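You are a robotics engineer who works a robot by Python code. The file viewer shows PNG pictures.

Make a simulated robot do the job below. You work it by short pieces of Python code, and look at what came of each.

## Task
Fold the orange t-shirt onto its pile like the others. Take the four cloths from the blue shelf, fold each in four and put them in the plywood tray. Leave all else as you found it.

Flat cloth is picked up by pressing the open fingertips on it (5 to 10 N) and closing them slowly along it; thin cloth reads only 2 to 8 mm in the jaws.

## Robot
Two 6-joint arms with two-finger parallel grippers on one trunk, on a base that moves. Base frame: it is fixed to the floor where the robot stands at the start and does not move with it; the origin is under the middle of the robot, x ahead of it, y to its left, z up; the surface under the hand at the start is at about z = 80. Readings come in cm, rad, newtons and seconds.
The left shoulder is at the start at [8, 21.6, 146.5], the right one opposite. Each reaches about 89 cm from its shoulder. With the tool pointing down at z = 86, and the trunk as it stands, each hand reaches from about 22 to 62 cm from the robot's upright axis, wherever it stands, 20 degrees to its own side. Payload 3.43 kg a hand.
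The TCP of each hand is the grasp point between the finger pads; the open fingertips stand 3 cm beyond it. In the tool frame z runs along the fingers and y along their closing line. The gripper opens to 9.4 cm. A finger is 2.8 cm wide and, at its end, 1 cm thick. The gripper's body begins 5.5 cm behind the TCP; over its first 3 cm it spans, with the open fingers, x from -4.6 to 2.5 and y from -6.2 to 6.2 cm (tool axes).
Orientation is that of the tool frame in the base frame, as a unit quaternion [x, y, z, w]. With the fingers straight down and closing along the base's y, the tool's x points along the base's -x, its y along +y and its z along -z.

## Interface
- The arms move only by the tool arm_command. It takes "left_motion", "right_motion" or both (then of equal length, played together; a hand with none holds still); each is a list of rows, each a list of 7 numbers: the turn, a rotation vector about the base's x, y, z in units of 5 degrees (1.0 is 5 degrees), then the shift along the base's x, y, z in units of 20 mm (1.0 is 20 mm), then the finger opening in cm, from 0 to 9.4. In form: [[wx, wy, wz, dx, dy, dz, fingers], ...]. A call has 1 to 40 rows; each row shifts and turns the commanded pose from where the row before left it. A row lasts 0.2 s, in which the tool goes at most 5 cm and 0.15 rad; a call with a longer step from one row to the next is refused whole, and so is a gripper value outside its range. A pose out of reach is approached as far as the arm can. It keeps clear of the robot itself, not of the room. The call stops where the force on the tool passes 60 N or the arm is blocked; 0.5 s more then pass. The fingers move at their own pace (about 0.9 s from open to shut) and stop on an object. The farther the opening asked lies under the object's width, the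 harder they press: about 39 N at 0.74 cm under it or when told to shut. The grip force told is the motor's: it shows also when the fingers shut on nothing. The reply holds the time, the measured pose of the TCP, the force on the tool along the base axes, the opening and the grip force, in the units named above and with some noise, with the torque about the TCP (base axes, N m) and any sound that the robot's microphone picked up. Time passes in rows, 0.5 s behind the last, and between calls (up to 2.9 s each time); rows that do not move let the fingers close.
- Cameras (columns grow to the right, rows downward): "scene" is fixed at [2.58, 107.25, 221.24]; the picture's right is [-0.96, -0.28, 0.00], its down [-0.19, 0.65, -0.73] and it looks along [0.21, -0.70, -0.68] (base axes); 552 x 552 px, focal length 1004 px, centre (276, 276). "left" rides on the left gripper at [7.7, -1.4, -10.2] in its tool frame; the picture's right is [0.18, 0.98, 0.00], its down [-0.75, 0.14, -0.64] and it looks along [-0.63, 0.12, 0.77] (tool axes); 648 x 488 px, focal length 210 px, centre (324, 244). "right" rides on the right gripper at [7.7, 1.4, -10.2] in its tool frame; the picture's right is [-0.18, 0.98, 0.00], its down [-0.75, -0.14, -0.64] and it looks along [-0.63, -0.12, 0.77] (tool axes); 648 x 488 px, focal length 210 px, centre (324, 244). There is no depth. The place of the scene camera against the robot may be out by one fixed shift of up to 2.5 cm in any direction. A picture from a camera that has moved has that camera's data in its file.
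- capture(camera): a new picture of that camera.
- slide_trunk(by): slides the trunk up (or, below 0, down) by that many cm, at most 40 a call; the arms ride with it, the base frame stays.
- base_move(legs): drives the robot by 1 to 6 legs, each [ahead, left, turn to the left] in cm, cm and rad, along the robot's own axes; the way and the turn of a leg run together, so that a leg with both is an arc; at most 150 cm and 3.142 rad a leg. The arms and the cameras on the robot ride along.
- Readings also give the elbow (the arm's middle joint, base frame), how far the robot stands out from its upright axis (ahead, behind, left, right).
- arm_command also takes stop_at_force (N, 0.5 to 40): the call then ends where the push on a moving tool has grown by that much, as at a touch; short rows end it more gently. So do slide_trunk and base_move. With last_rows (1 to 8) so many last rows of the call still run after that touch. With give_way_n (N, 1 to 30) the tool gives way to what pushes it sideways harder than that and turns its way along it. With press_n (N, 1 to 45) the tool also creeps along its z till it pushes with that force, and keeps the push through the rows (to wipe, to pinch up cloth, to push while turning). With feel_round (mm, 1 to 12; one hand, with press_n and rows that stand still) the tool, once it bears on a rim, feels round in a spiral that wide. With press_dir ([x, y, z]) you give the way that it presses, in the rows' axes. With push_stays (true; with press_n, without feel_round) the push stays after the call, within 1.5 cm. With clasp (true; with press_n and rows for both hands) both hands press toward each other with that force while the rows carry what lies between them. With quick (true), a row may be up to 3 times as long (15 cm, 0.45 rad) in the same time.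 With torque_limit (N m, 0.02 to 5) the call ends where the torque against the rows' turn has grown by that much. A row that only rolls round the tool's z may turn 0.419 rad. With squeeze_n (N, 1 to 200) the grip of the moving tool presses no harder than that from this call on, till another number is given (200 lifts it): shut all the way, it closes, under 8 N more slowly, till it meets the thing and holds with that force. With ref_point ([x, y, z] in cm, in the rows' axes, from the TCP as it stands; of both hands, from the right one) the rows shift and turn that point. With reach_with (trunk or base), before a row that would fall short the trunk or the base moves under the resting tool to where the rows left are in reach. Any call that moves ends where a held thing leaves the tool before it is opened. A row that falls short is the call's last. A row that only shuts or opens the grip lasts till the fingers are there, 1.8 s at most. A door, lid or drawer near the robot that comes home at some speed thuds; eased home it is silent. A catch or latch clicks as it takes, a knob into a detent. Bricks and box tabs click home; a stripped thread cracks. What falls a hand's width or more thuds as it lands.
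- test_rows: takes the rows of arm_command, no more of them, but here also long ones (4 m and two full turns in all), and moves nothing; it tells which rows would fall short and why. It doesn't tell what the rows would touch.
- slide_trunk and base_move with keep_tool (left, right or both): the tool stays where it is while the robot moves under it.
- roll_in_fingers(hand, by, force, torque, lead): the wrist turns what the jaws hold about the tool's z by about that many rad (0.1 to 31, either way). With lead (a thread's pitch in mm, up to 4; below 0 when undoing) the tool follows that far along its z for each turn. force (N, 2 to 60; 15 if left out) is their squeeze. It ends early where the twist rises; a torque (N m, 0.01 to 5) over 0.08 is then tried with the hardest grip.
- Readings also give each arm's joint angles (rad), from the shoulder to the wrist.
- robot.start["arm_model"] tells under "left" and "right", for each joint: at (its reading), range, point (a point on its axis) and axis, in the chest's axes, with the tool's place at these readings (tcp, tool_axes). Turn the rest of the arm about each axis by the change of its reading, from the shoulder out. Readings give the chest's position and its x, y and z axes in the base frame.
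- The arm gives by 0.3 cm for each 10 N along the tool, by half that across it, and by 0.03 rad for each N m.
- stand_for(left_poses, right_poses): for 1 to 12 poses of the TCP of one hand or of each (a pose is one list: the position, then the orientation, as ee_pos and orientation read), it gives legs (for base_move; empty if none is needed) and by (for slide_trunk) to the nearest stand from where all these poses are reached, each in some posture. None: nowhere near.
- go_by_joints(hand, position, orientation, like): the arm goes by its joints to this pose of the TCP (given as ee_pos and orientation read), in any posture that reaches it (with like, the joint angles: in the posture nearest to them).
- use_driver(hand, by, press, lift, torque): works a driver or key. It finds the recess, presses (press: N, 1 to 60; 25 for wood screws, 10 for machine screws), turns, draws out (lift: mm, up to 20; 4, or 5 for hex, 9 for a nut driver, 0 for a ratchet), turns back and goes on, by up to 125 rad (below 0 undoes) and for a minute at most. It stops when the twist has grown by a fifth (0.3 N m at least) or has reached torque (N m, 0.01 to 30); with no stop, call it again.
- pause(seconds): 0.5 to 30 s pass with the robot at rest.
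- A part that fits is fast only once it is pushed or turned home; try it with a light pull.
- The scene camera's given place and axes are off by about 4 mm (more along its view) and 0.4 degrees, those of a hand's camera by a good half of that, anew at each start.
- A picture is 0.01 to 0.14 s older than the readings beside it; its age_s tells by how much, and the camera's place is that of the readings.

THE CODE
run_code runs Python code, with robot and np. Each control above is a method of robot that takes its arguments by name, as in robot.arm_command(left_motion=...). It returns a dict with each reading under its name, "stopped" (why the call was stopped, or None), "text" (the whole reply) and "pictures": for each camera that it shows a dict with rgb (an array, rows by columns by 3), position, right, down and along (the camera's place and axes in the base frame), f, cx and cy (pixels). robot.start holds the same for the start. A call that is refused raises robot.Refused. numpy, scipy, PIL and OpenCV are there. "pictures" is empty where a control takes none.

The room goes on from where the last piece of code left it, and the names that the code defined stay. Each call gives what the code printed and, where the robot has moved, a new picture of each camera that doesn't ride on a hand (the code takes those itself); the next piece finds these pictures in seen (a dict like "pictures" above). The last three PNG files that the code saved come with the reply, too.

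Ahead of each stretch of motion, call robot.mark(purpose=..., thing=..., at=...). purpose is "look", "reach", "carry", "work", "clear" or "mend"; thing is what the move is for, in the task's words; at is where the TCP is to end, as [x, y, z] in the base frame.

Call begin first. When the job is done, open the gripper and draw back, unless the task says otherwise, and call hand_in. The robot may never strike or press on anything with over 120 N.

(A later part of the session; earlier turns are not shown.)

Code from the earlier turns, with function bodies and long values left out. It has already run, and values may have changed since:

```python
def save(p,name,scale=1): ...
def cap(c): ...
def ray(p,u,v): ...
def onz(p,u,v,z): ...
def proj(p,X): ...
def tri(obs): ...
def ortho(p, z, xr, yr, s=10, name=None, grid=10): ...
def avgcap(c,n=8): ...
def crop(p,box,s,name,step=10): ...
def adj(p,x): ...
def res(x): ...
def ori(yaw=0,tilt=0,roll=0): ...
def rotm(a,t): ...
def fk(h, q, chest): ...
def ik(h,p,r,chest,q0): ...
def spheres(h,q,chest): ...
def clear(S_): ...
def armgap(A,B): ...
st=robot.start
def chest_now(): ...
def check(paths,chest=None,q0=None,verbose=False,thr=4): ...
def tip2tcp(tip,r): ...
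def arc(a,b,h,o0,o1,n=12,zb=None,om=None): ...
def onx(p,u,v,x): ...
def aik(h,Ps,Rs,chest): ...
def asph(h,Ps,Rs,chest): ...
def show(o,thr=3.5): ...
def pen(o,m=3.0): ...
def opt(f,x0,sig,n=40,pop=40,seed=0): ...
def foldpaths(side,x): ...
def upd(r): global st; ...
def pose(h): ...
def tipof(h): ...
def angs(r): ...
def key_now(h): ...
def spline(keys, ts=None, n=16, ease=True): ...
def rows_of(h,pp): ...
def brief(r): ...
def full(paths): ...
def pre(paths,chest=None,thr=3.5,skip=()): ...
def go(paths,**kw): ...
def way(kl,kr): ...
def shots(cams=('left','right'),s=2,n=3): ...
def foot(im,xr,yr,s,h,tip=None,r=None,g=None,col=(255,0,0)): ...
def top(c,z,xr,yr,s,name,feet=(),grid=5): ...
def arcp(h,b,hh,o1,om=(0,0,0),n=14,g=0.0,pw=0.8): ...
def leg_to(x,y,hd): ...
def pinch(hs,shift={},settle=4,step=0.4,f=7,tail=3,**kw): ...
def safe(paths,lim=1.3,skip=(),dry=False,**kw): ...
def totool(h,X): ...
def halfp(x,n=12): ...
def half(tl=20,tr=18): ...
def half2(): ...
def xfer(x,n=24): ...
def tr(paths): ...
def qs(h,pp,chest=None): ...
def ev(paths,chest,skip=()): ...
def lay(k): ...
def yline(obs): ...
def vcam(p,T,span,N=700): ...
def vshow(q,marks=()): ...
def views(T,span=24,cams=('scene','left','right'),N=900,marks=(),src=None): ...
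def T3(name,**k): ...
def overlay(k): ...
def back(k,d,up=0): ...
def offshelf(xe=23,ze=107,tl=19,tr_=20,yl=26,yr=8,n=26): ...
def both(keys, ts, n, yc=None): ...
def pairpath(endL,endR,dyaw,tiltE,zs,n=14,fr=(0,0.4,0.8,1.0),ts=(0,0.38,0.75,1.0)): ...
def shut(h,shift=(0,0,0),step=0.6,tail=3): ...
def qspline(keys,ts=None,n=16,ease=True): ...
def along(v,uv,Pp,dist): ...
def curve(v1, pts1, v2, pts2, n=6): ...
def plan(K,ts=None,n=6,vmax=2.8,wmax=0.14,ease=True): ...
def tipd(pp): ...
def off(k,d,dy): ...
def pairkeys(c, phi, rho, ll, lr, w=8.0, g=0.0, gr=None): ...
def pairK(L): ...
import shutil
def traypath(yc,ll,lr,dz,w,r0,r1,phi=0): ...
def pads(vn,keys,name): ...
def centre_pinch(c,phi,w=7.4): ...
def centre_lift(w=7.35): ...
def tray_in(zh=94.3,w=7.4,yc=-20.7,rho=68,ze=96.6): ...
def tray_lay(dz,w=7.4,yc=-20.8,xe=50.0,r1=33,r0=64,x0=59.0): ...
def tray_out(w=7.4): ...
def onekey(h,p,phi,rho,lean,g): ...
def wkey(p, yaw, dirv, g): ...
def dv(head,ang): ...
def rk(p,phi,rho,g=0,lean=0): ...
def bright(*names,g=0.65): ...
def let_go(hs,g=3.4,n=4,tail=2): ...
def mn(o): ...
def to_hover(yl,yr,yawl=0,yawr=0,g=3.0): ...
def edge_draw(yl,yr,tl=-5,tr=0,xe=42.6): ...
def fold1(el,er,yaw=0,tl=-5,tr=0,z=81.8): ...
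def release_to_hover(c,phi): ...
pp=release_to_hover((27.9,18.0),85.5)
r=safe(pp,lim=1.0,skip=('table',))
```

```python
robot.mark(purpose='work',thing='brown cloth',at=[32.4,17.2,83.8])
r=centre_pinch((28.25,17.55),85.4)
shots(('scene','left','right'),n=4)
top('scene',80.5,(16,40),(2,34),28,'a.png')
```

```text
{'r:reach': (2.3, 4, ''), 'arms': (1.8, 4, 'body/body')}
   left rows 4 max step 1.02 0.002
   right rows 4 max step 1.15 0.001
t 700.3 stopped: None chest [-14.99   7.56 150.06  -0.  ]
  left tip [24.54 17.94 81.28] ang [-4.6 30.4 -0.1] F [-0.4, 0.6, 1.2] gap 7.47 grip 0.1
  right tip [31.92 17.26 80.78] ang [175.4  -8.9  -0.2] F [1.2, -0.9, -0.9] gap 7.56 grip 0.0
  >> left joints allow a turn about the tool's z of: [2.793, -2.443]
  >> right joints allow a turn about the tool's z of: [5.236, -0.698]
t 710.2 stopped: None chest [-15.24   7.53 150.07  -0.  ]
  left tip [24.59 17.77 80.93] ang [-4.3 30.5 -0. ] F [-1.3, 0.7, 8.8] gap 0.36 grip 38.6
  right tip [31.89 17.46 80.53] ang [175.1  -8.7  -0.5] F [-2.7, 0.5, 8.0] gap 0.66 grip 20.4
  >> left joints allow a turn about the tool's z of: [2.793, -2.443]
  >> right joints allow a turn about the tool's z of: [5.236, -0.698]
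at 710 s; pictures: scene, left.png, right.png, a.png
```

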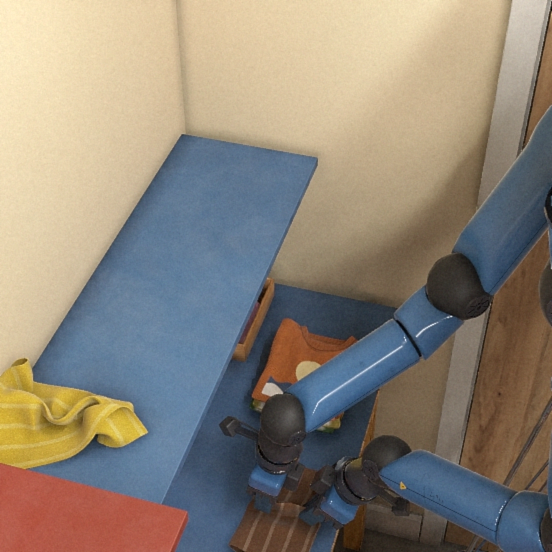

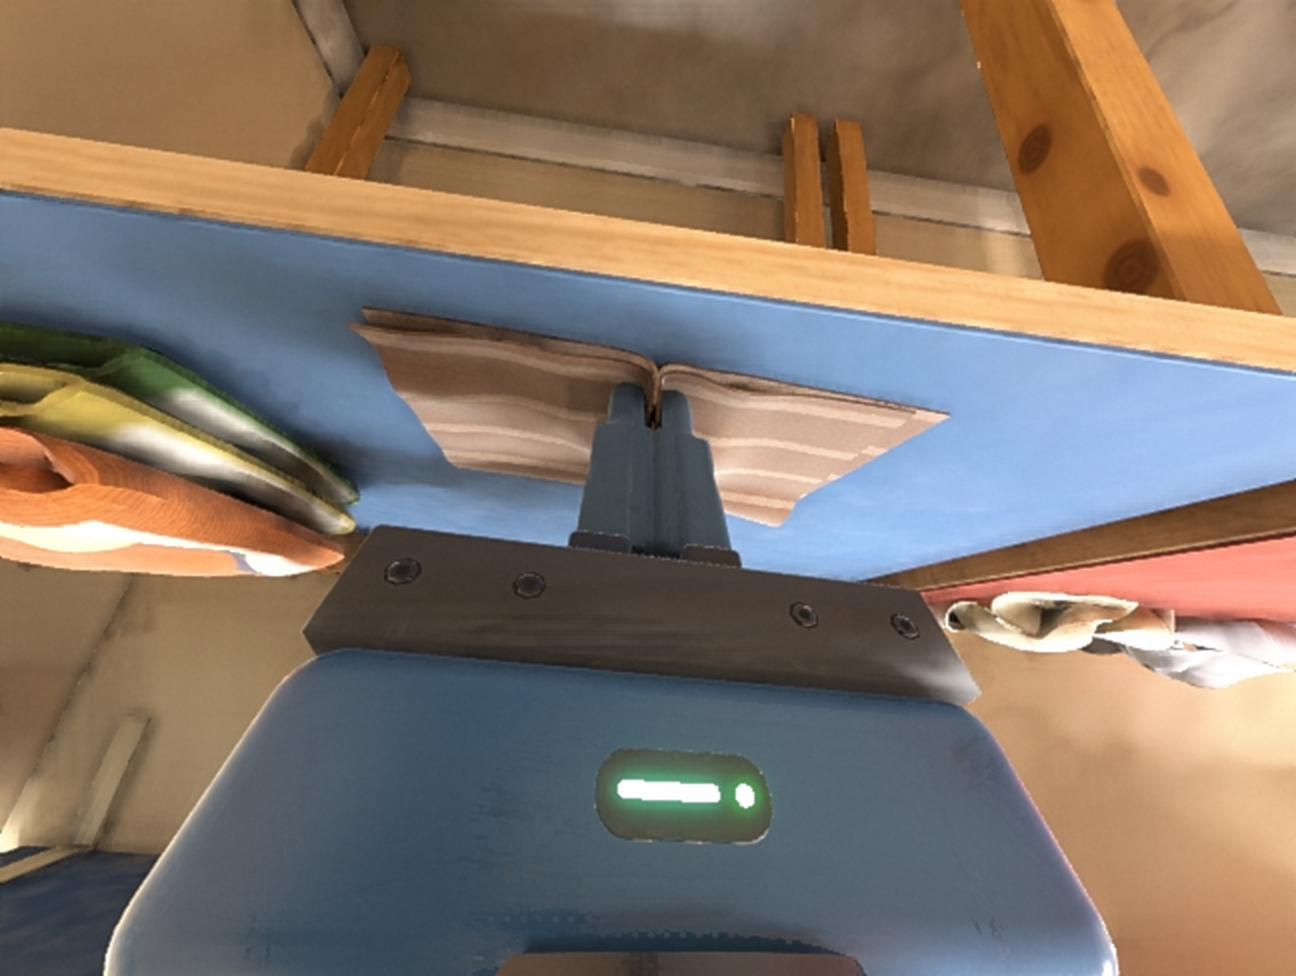

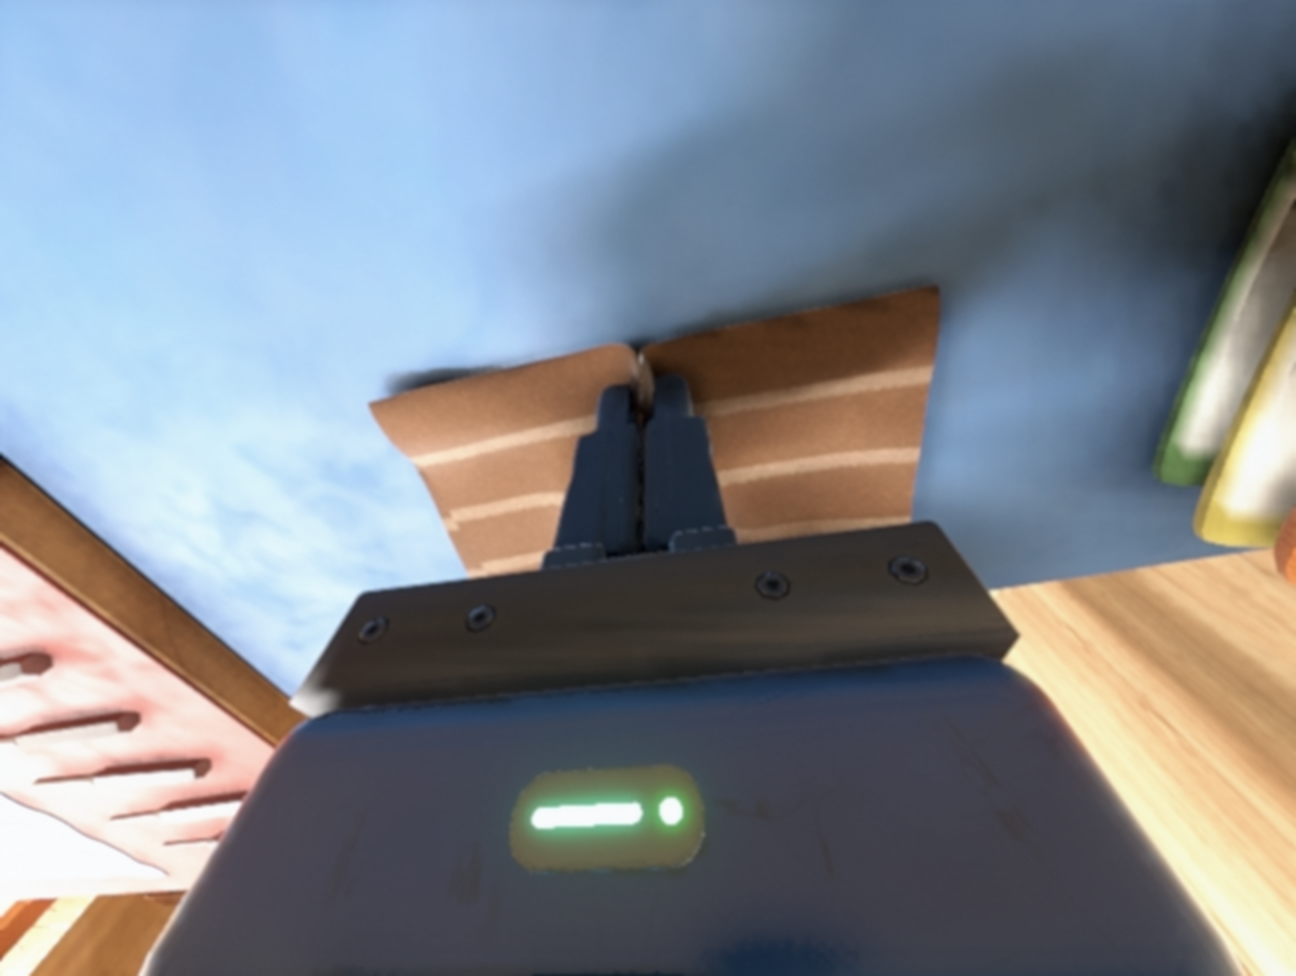

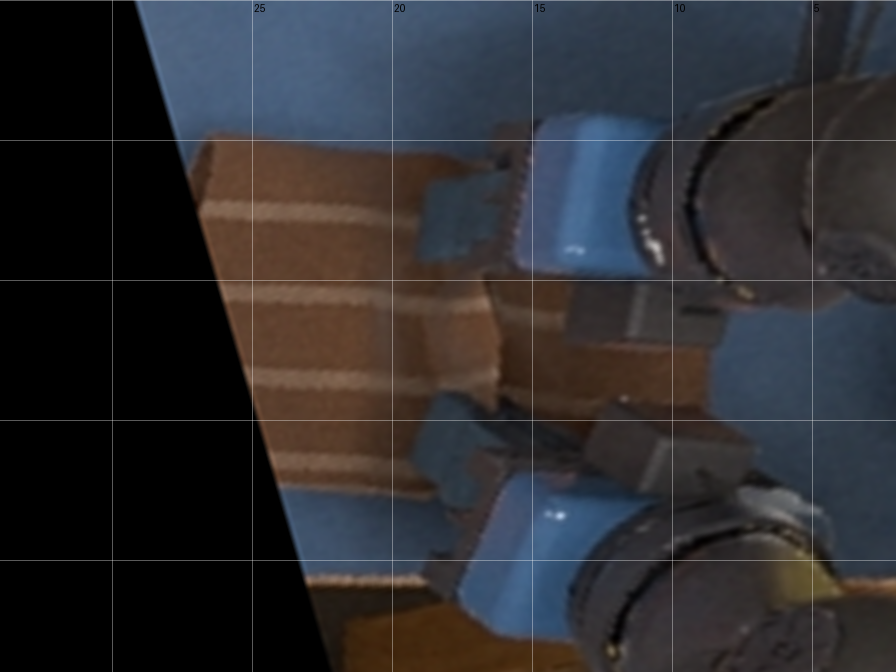

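```python
robot.mark(purpose='carry',thing='brown cloth',at=[54.6,-24,96.3])
pp=centre_lift(7.35)
r=safe(pp,lim=1.0,skip=('table',))
if r and not r['stopped']:
    r=upd(robot.slide_trunk(by=-20,keep_tool='both')); brief(r)
    shots(('left',),n=4); views([35,9,91],24,('left',)); shutil.copy('a.png','d.png')
    if st['left_finger_gap']>0.25 and st['right_finger_gap']>0.25:
        pp=tray_in(zh=95.2,w=7.4)
        r=safe(pp,lim=1.0,skip=('table',))
        if r:
            shots(('left','right'),n=6); views([56,-20.7,87],26,('left','right')); bright('a.png','b.png',g=0.7)
            top('left',82.3,(42,64),(-32,-10),36,'c.png'); bright('c.png')
```

```text
{'r:reach': (2.0, 0, ''), 'r:shelf': (2.9, 12, 'cam'), 'arms': (1.8, 14, 'body/body')}
   left rows 26 max step 1.25 0.138
   right rows 26 max step 1.31 0.138
t 716.1 stopped: None chest [-15.     7.56 150.06  -0.  ]
  left tip [33.83 12.76 96.17] ang [-108.8   20.8   48.5] F [-3.1, -2.6, 0.1] gap 0.36 grip 38.9
  right tip [34.22  5.19 96.16] ang [ 86.6  -6.4 -44. ] F [1.1, 3.9, -3.3] gap 0.39 grip 10.0
  >> left joints allow a turn about the tool's z of: [1.222, -2.443]
  >> right joints allow a turn about the tool's z of: [3.665, -2.269]
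t 719.6 stopped: None chest [-14.97   7.57 130.1   -0.  ]
  left tip [33.78 12.71 96.2 ] ang [-108.8   20.9   48.4] F [-1.5, -2.5, 0.3] gap 0.36 grip 39.3
  right tip [34.23  5.16 96.19] ang [ 86.7  -6.5 -43.9] F [0.9, 1.9, -1.9] gap 0.39 grip 9.8
{'r:shelf': (2.6, 20, 'ball'), 'r:side': (2.2, 20, 'cam'), 'arms': (1.9, 8, 'body/body')}
   left rows 20 max step 3.11 0.047
   right rows 20 max step 3.12 0.049
t 724.5 stopped: None chest [-14.96   7.55 130.1   -0.  ]
  left tip [ 57.28 -16.93  95.07] ang [-117.8   11.5   69. ] F [-4.3, -1.4, 1.4] gap 0.36 grip 38.9
  right tip [ 57.25 -24.4   95.07] ang [ 81.8  -3.7 -66.3] F [1.5, 0.9, -1.7] gap 0.39 grip 9.8
  >> left joints allow a turn about the tool's z of: [1.745, -2.443]
  >> right joints allow a turn about the tool's z of: [4.538, -1.396]
at 725 s; pictures: scene, a.png, b.png, c.png
```

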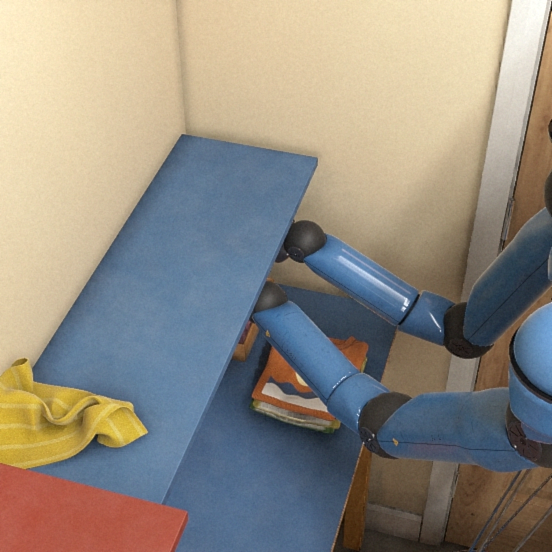

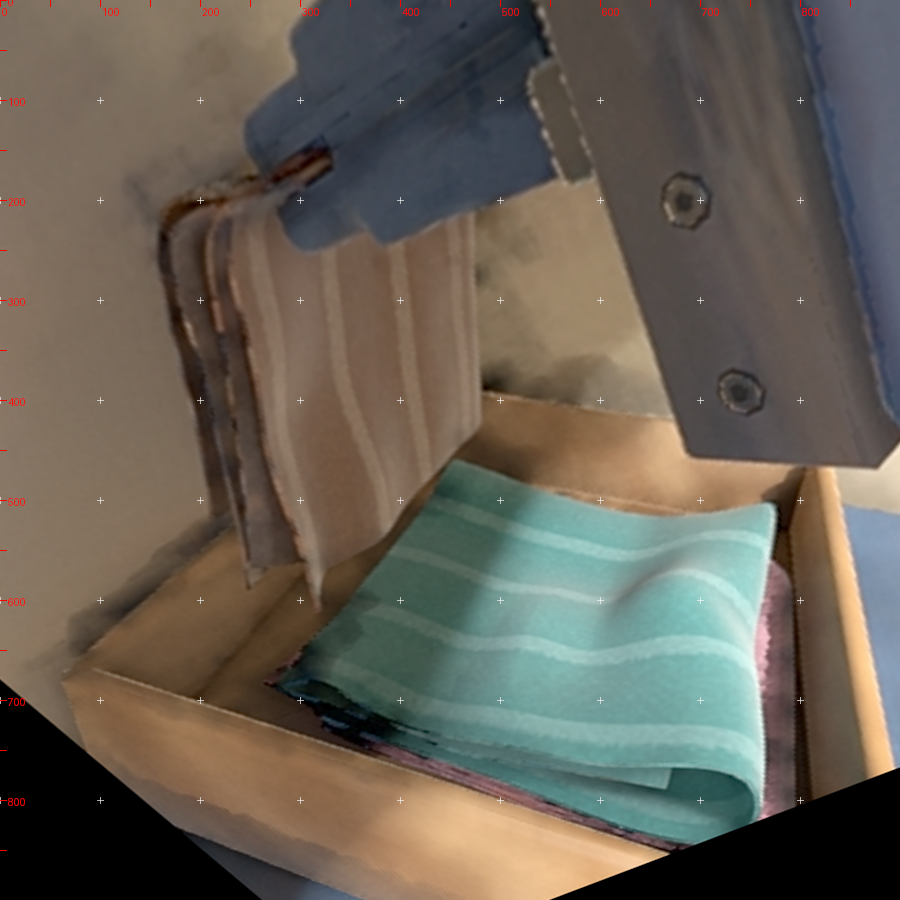

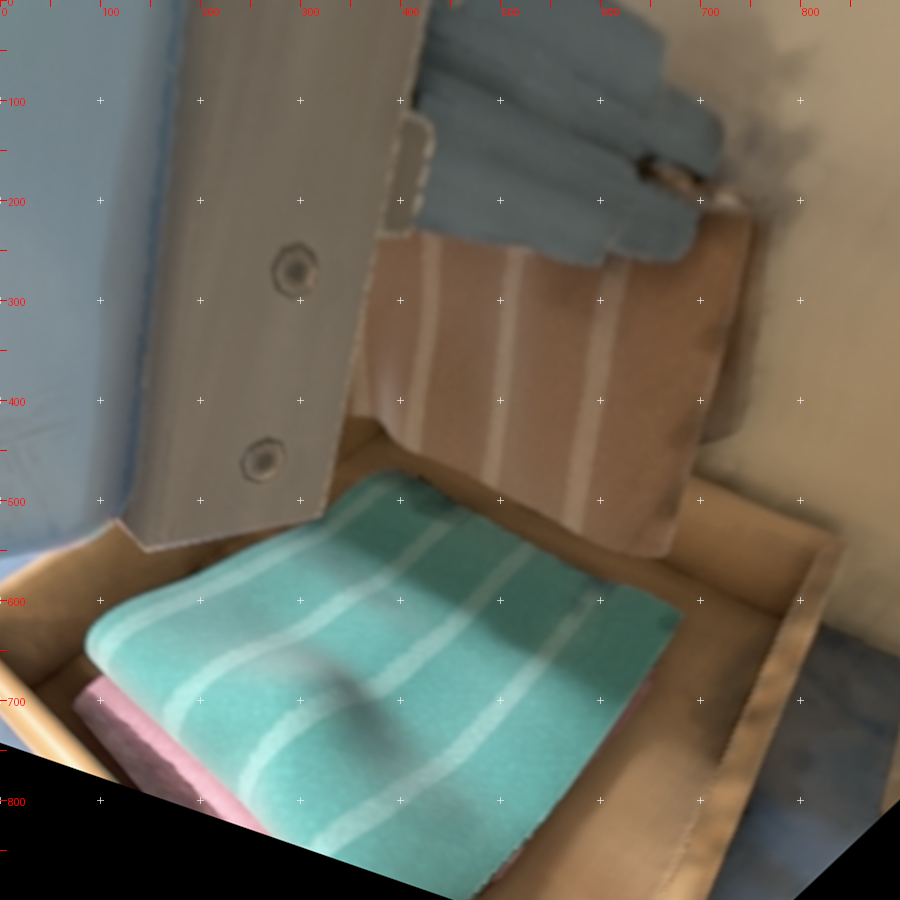

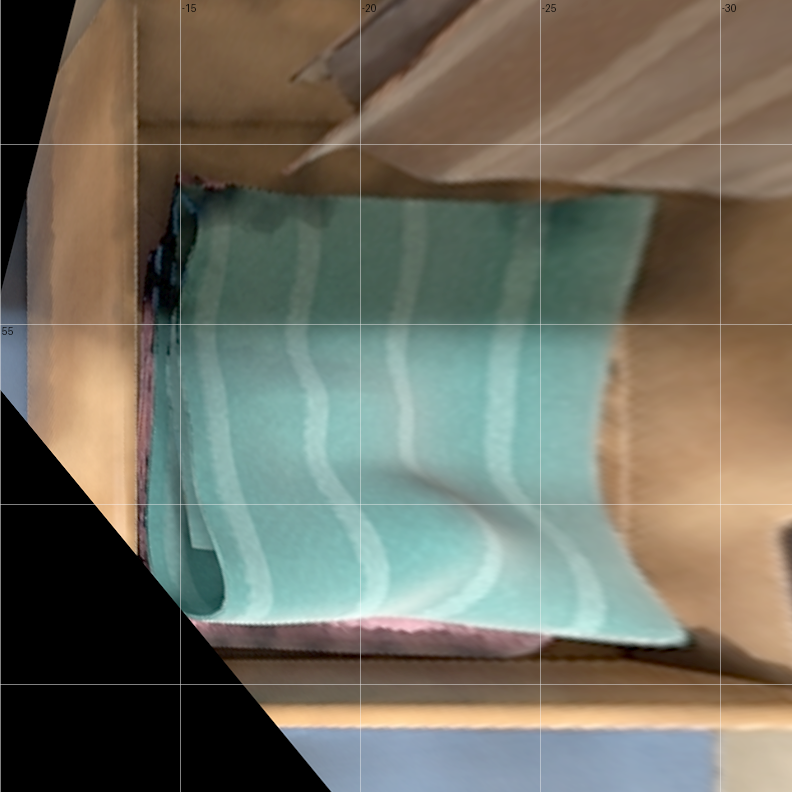

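```python
robot.mark(purpose='carry',thing='brown cloth',at=[49.9,-25,87.1])
pp=tray_lay(1.25,w=7.4,yc=-21.0,xe=51.5,r1=34,x0=59.2,r0=65)
r=safe(pp,lim=1.0,skip=('table',))
if r:
    shots(('left','right'),n=6); views([54,-21,84],22,('left','right')); bright('a.png','b.png',g=0.7)
    top('left',83,(42,64),(-32,-10),36,'c.png'); bright('c.png')
```

```text
{'l:reach': (2.4, 5, ''), 'l:pile': (3.3, 17, 'body'), 'r:shelf': (2.8, 0, 'ball'), 'r:side': (1.9, 6, 'cam'), 'arms': (2.0, 4, 'body/body')}
   left rows 17 max step 1.14 0.066
   right rows 17 max step 1.13 0.066
t 728.9 stopped: None chest [-14.97   7.54 130.1   -0.  ]
  left tip [ 51.57 -17.33  84.61] ang [-107.9   24.3   38.1] F [1.0, -1.3, 1.1] gap 0.36 grip 39.3
  right tip [ 51.56 -24.75  84.62] ang [ 85.   -7.7 -34.6] F [2.4, 1.4, -4.1] gap 0.39 grip 9.7
  >> left joints allow a turn about the tool's z of: [1.745, -2.443]
  >> right joints allow a turn about the tool's z of: [4.538, -1.222]
at 729 s; pictures: scene, a.png, b.png, c.png
```

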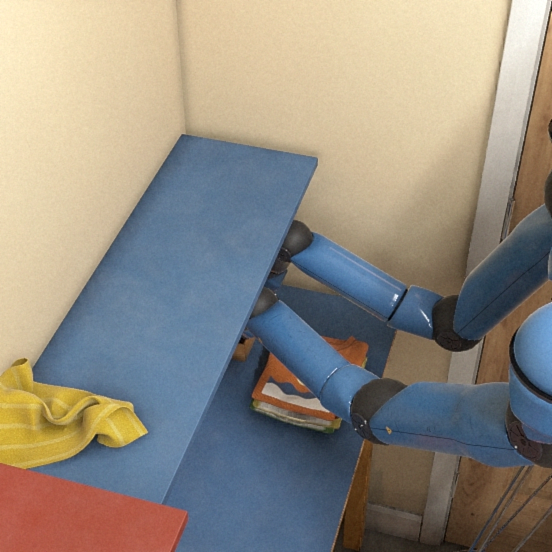

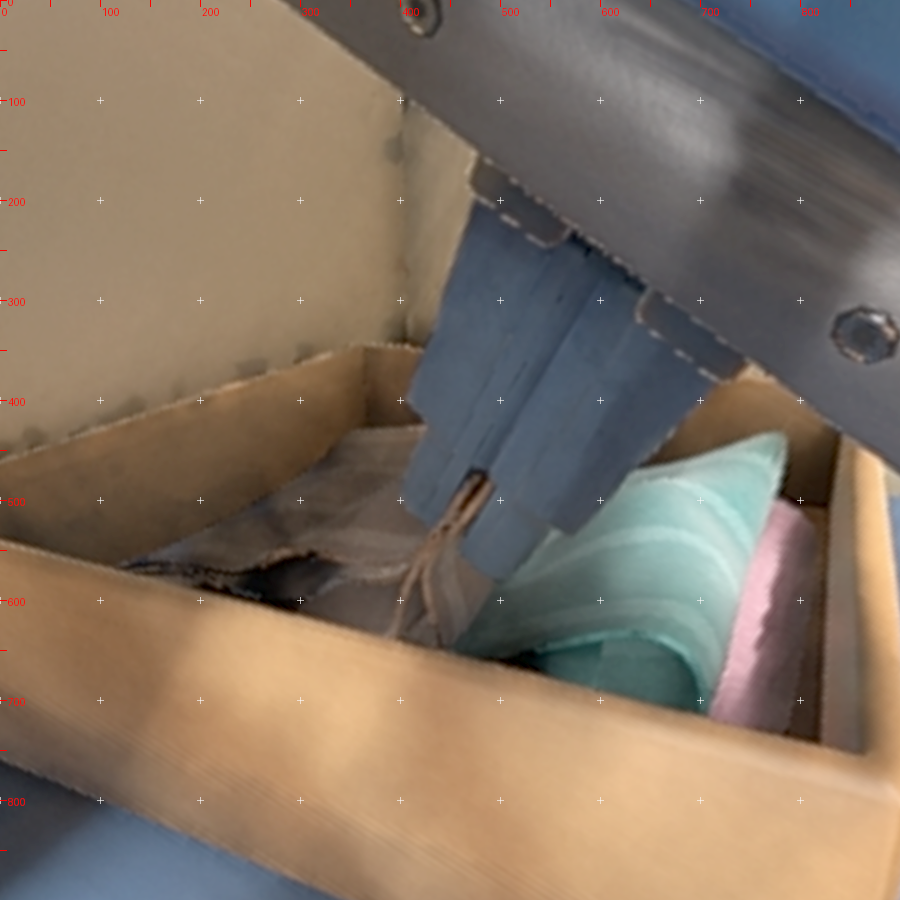

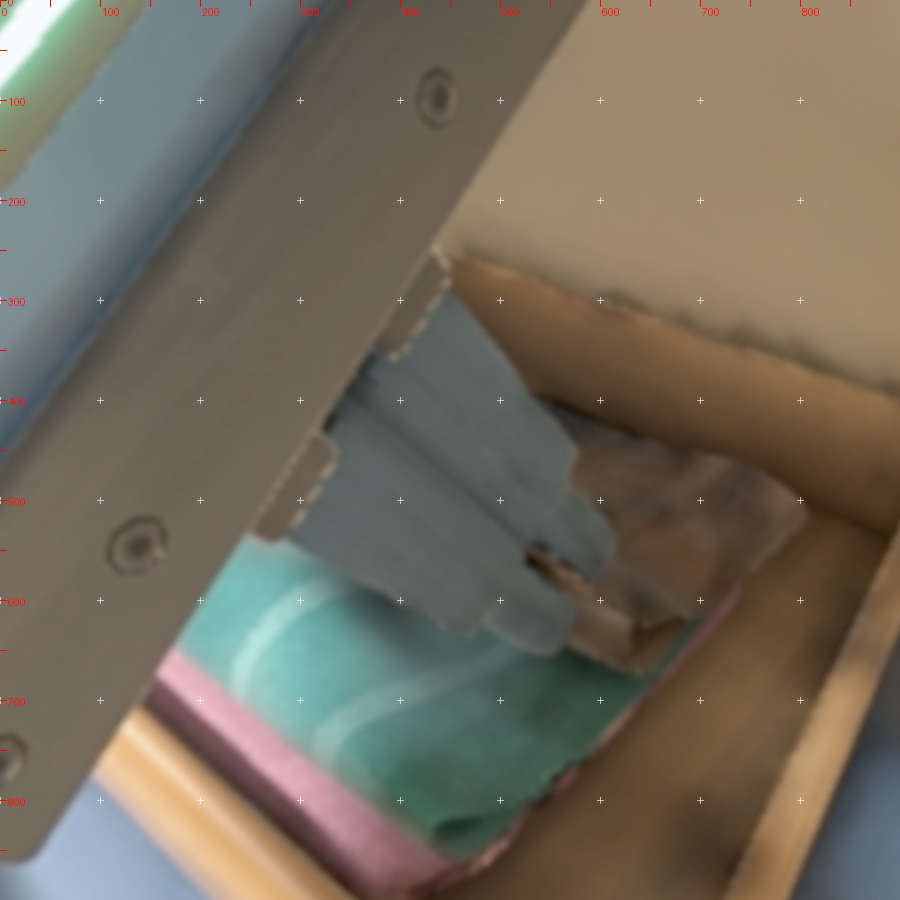

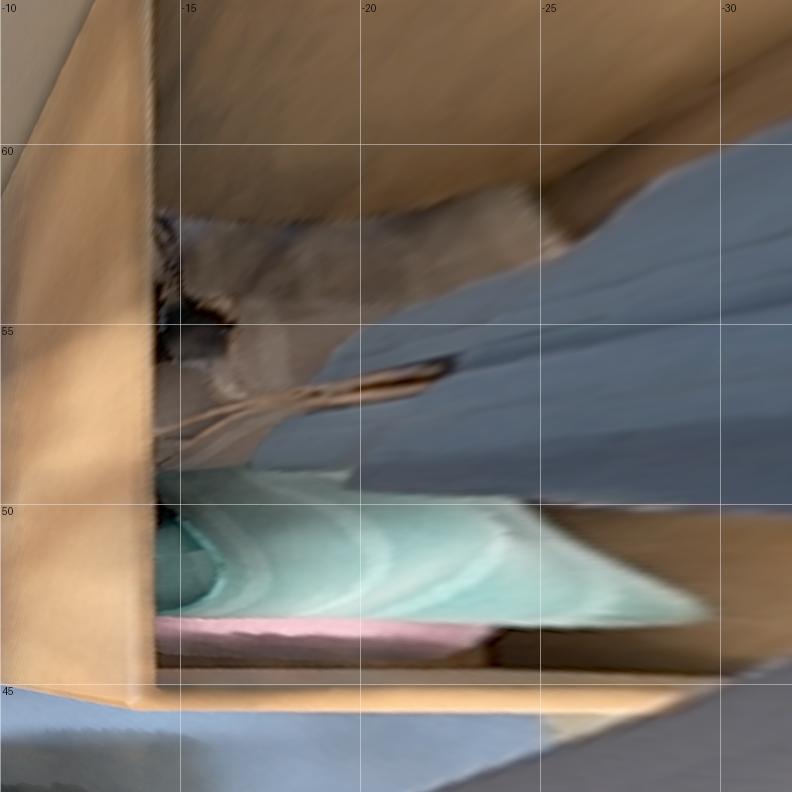

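```python
kl,kr=key_now('left'),key_now('right')
K=pairK([((50.6,-21.0,85.0),0,35,30,9,7.4)]); K['left']=[kl]+K['left']; K['right']=[kr]+K['right']
r=safe(plan(K,None,n=3),lim=1.0,skip=('table',))
robot.mark(purpose='clear',thing='brown cloth',at=[46.2,-25,91.3])
if r:
    r=let_go(['left','right'],g=3.4,n=3,tail=2)
    shots(('left','right'),n=6); views([53,-21,84],20,('left','right')); bright('a.png','b.png',g=0.65)
```

```text
{'l:reach': (3.2, 0, ''), 'l:pile': (2.7, 3, 'body'), 'r:shelf': (3.1, 3, 'ball'), 'r:side': (1.9, 0, 'cam'), 'arms': (1.9, 0, 'body/body')}
   left rows 3 max step 0.45 0.006
   right rows 3 max step 0.45 0.006
t 730.0 stopped: None chest [-14.97   7.55 130.1   -0.  ]
  left tip [ 50.56 -17.28  84.93] ang [-108.3   24.3   38.7] F [0.2, -1.1, 1.0] gap 0.36 grip 38.8
  right tip [ 50.61 -24.71  84.93] ang [ 84.8  -7.5 -35.1] F [1.4, 1.1, -2.7] gap 0.39 grip 10.2
  >> left joints allow a turn about the tool's z of: [1.745, -2.443]
  >> right joints allow a turn about the tool's z of: [4.538, -1.222]
t 731.9 stopped: None chest [-14.98   7.54 130.1   -0.  ]
  left tip [ 51.57 -17.26  85.69] ang [-108.3   24.3   38.7] F [-2.3, 0.3, 0.2] gap 3.36 grip 0.1
  right tip [ 51.66 -24.7   85.65] ang [ 84.8  -7.6 -35. ] F [0.1, -0.6, -2.0] gap 3.39 grip 0.0
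  >> left joints allow a turn about the tool's z of: [1.745, -2.443]
  >> right joints allow a turn about the tool's z of: [4.538, -1.222]
at 732 s; pictures: scene, right.png, a.png, b.png
```

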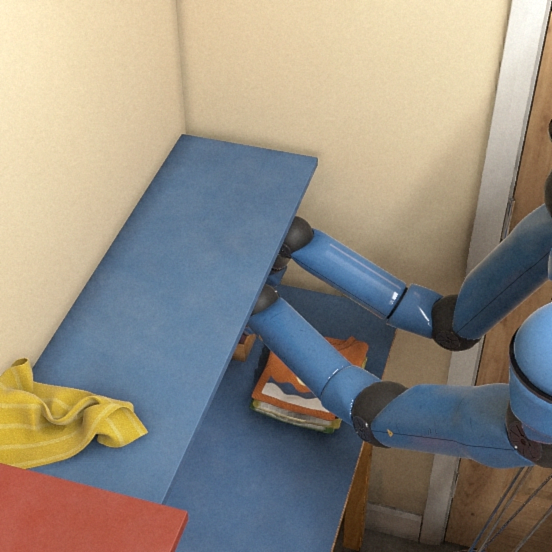

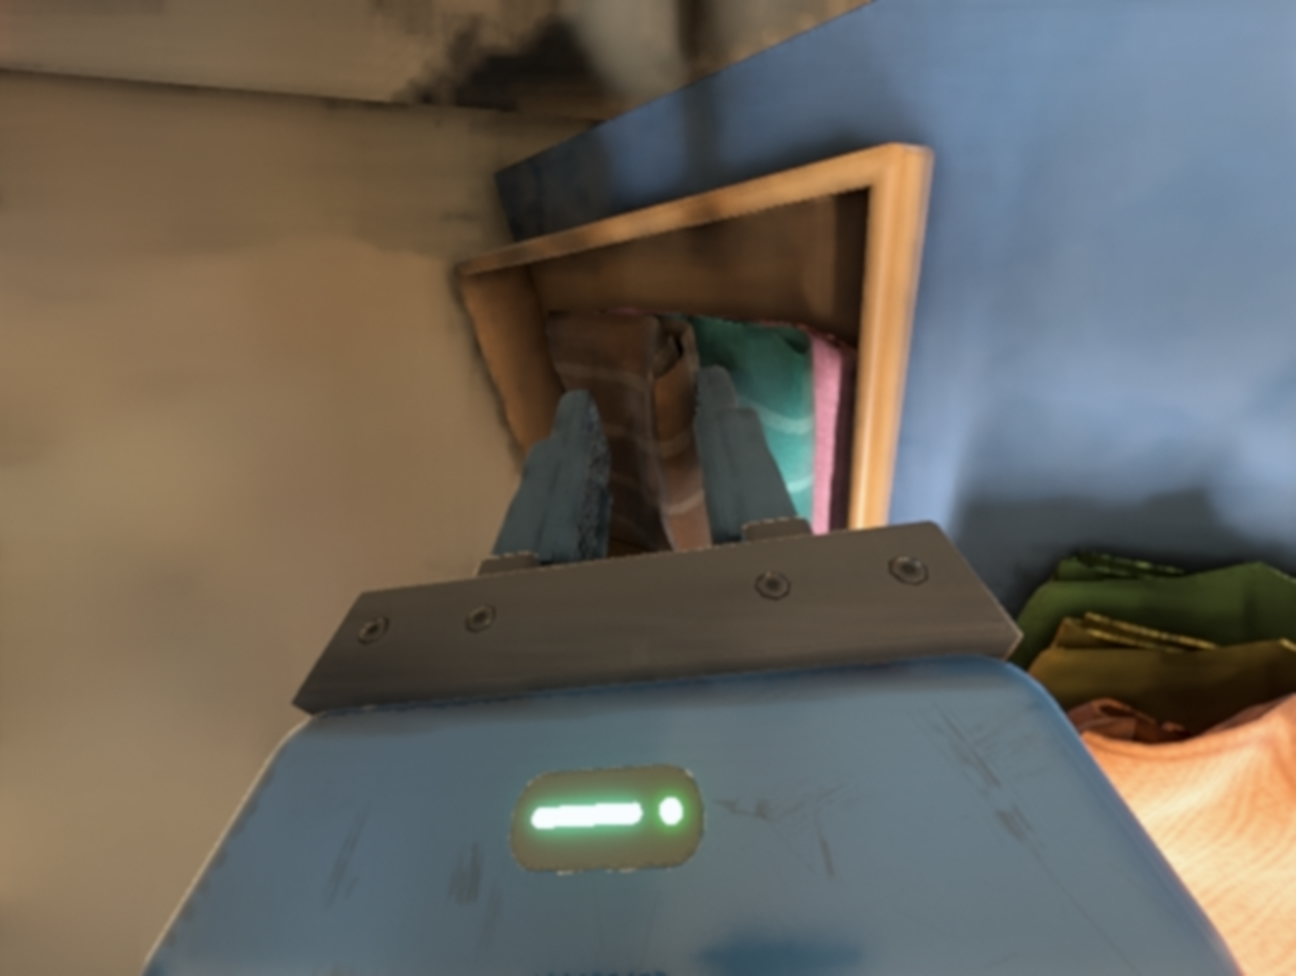

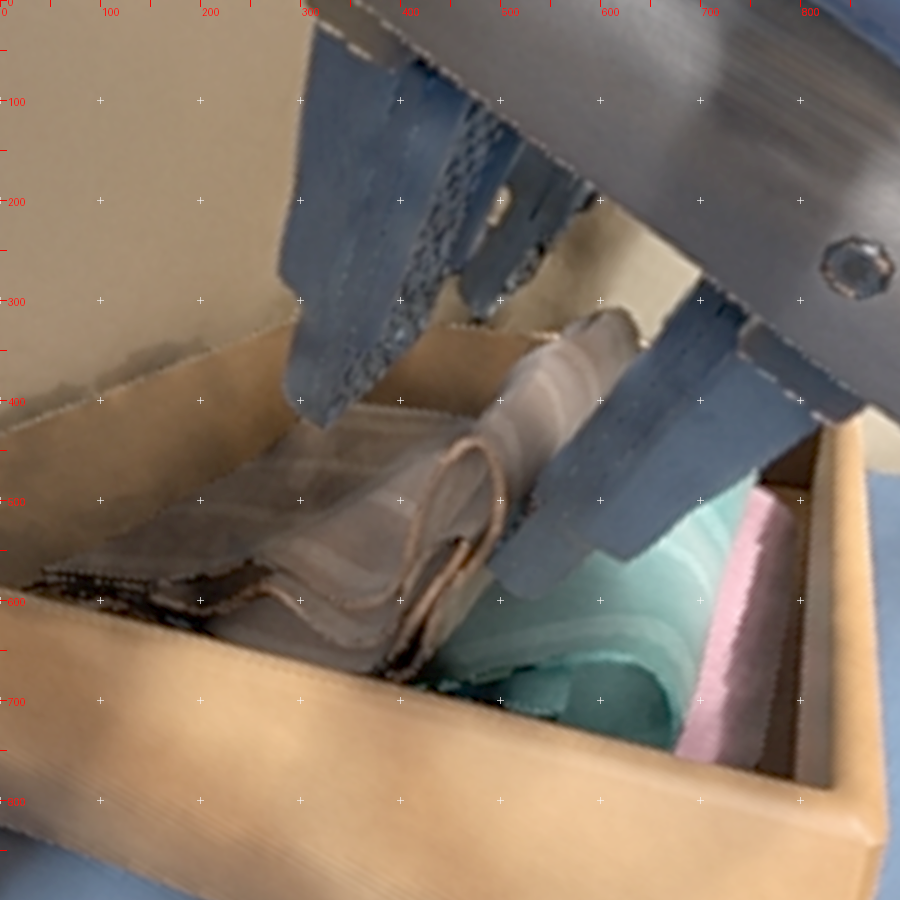

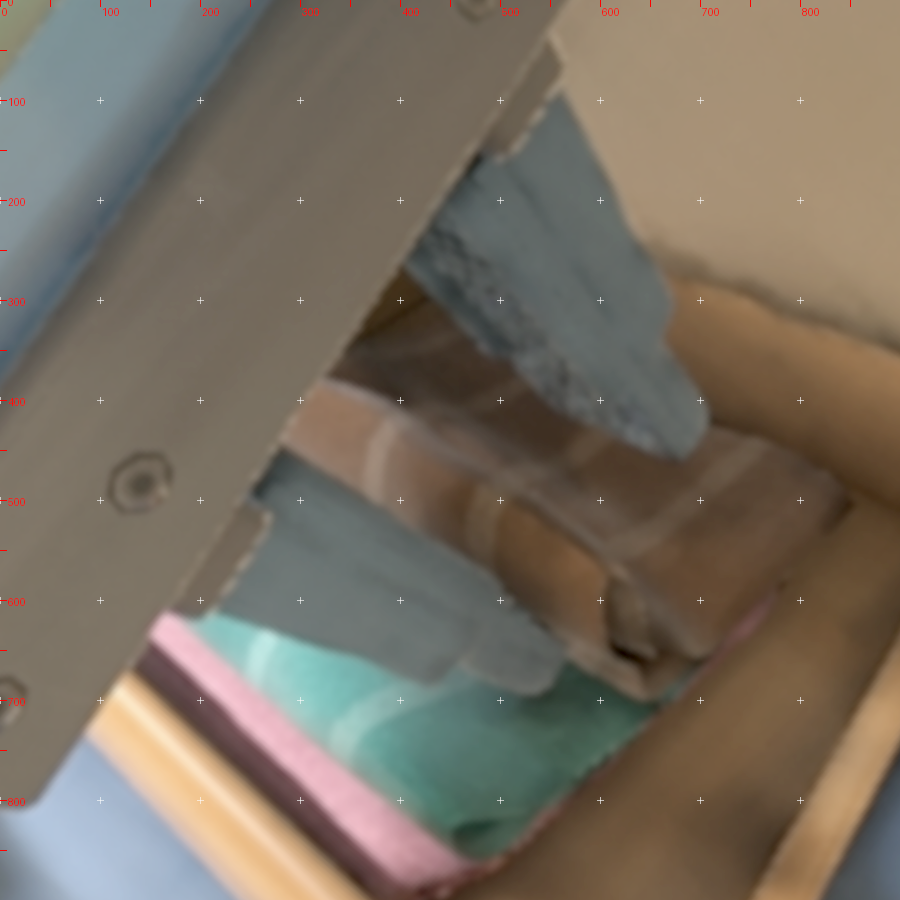

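```python
kl,kr=key_now('left'),key_now('right'); c=(np.array(kl[:3])+np.array(kr[:3]))/2
L=[((c[0]-1.5,c[1],c[2]+1.0),0,39,30,9,7.5,3.4),((c[0]-3.8,c[1]+0.2,c[2]+3.0),0,45,30,9,7.9,3.4)]
K=pairK(L); K['left']=[kl]+K['left']; K['right']=[kr]+K['right']
pp=plan(K,[0,1,2],n=7,vmax=1.2)
r=safe(pp,lim=1.0,skip=('table',))
if r:
    shots(('left','right'),n=6); views([53,-21,84],22,('left','right')); bright('a.png','b.png',g=0.65)
    top('left',83,(42,64),(-32,-10),36,'c.png'); bright('c.png')
```

```text
{'l:pile': (3.0, 4, 'body'), 'r:shelf': (2.4, 0, 'ball'), 'r:side': (1.8, 5, 'cam'), 'arms': (2.0, 0, 'body/body')}
   left rows 7 max step 1.03 0.035
   right rows 7 max step 1.03 0.035
t 733.7 stopped: None chest [-15.     7.55 130.1   -0.  ]
  left tip [ 47.77 -16.87  88.74] ang [-112.2   20.8   49. ] F [-0.3, -0.9, 0.8] gap 3.36 grip 0.0
  right tip [ 47.75 -24.68  88.76] ang [ 83.6  -6.1 -45.5] F [2.6, -1.3, -1.1] gap 3.39 grip 0.1
  >> left joints allow a turn about the tool's z of: [1.92, -2.618]
  >> right joints allow a turn about the tool's z of: [4.712, -1.222]
at 734 s; pictures: scene, a.png, b.png, c.png
```

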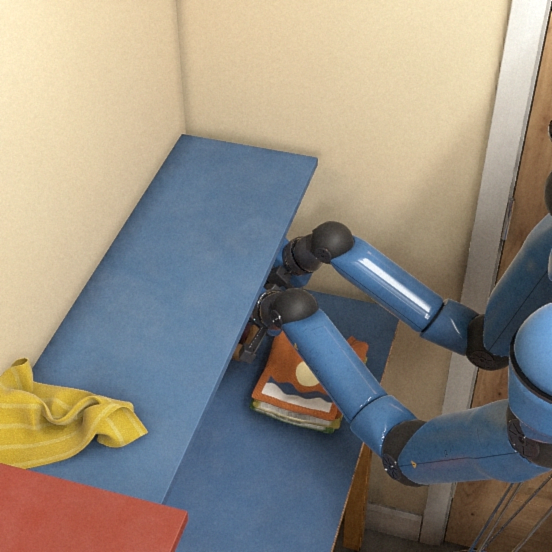

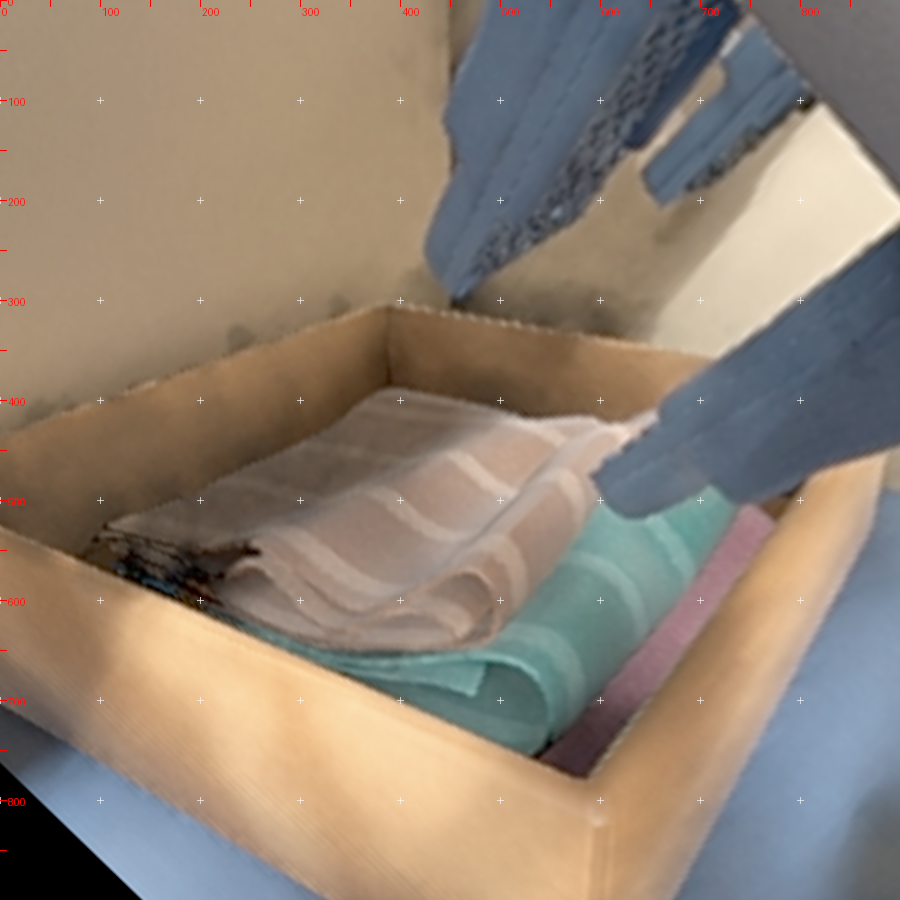

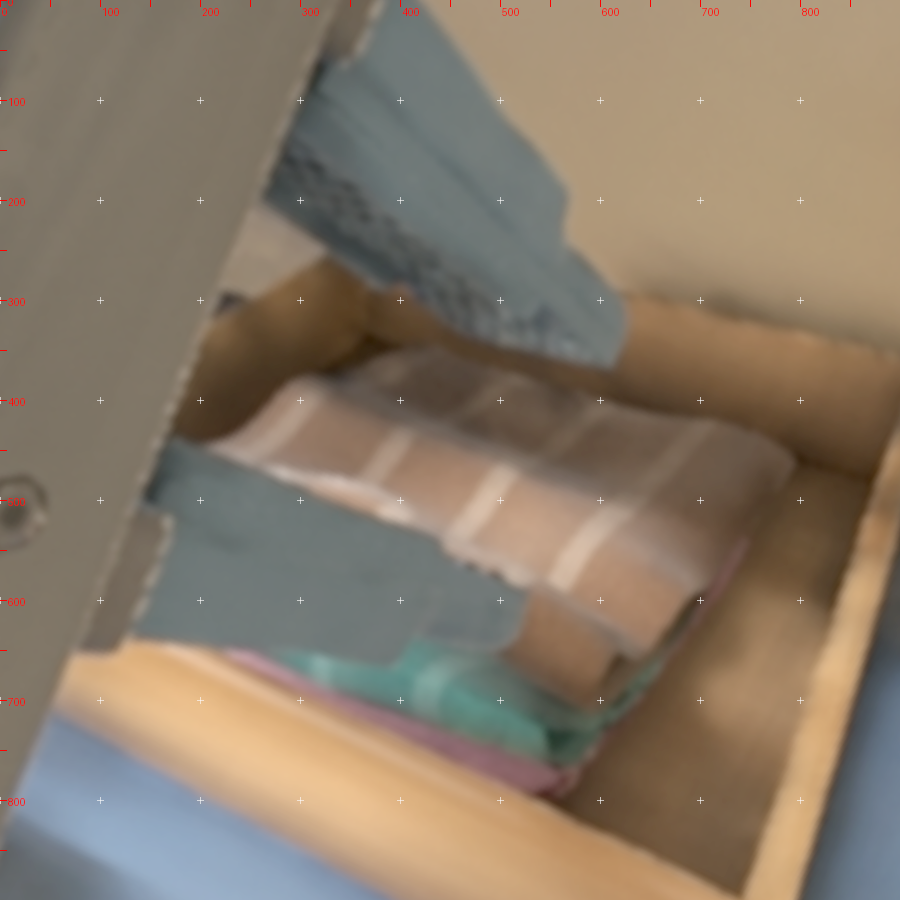

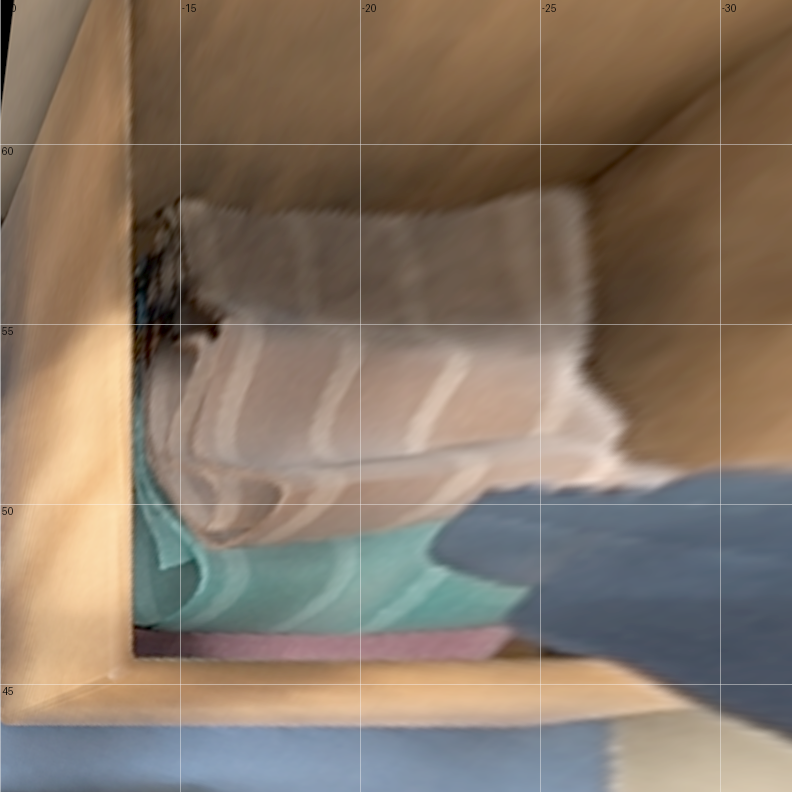

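```python
kl,kr=key_now('left'),key_now('right')
KL=[kl,wkey((42,-9.5,94.5),-72,dv(-17,55),3),wkey((37.5,10,99),-35,dv(-12,50),3),[35.5,31,100.3,-3,43,0,3]]
KR=[kr,wkey((42,-20.5,94.5),64,dv(-5,53),3),wkey((37.5,-4,99),36,dv(8,49),3),[35.5,15.5,100.3,22,43,0,3]]
pp=plan({'left':KL,'right':KR},[0,1.2,2.7,4.2],n=14,vmax=3.6,wmax=0.145)
robot.mark(purpose='reach',thing='yellow cloth',at=[33.5,31,122.5])
ch=list(chest_now()); ch[2]=150.2
show(ev({h:qspline([[k[0],k[1],k[2]+20,*k[3:]]]*2,None,1) for h,k in (('left',KL[-1]),('right',KR[-1]))},ch))
r=safe(pp,lim=1.0,skip=('table',))
if r and not r['stopped']:
    r=upd(robot.slide_trunk(by=150.2-chest_now()[2])); brief(r)
    shots(('scene','left','right'),n=10); views([51,30,115],28)
```

```text
{'l:joint': (1.8, 0, 'j4')}
{'l:joint': (1.7, 21, 'j4'), 'r:side': (1.8, 1, 'cam'), 'arms': (2.4, 3, 'body/body')}
   left rows 23 max step 3.6 0.105
   right rows 23 max step 3.11 0.107
t 738.9 stopped: None chest [-14.98   7.54 130.1   -0.  ]
  left tip [ 35.59  31.   100.28] ang [-2.7 42.7 -0.3] F [-2.1, -0.6, 0.1] gap 3.06 grip 0.0
  right tip [ 35.52  15.47 100.29] ang [22.2 43.3 -0. ] F [0.3, -2.2, -2.8] gap 3.09 grip 0.0
  >> left joints allow a turn about the tool's z of: [2.793, -2.967]
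  >> right joints allow a turn about the tool's z of: [2.793, -3.142]
t 741.9 stopped: None chest [-14.97   7.56 150.18  -0.  ]
  left tip [ 35.56  31.05 120.27] ang [-2.7 42.7 -0.3] F [-0.6, 0.4, 0.0] gap 3.06 grip 0.0
  right tip [ 35.51  15.47 120.28] ang [22.3 43.3 -0.2] F [1.0, -2.1, -1.9] gap 3.09 grip 0.0
at 742 s; pictures: scene, a.png, b.png, c.png
```

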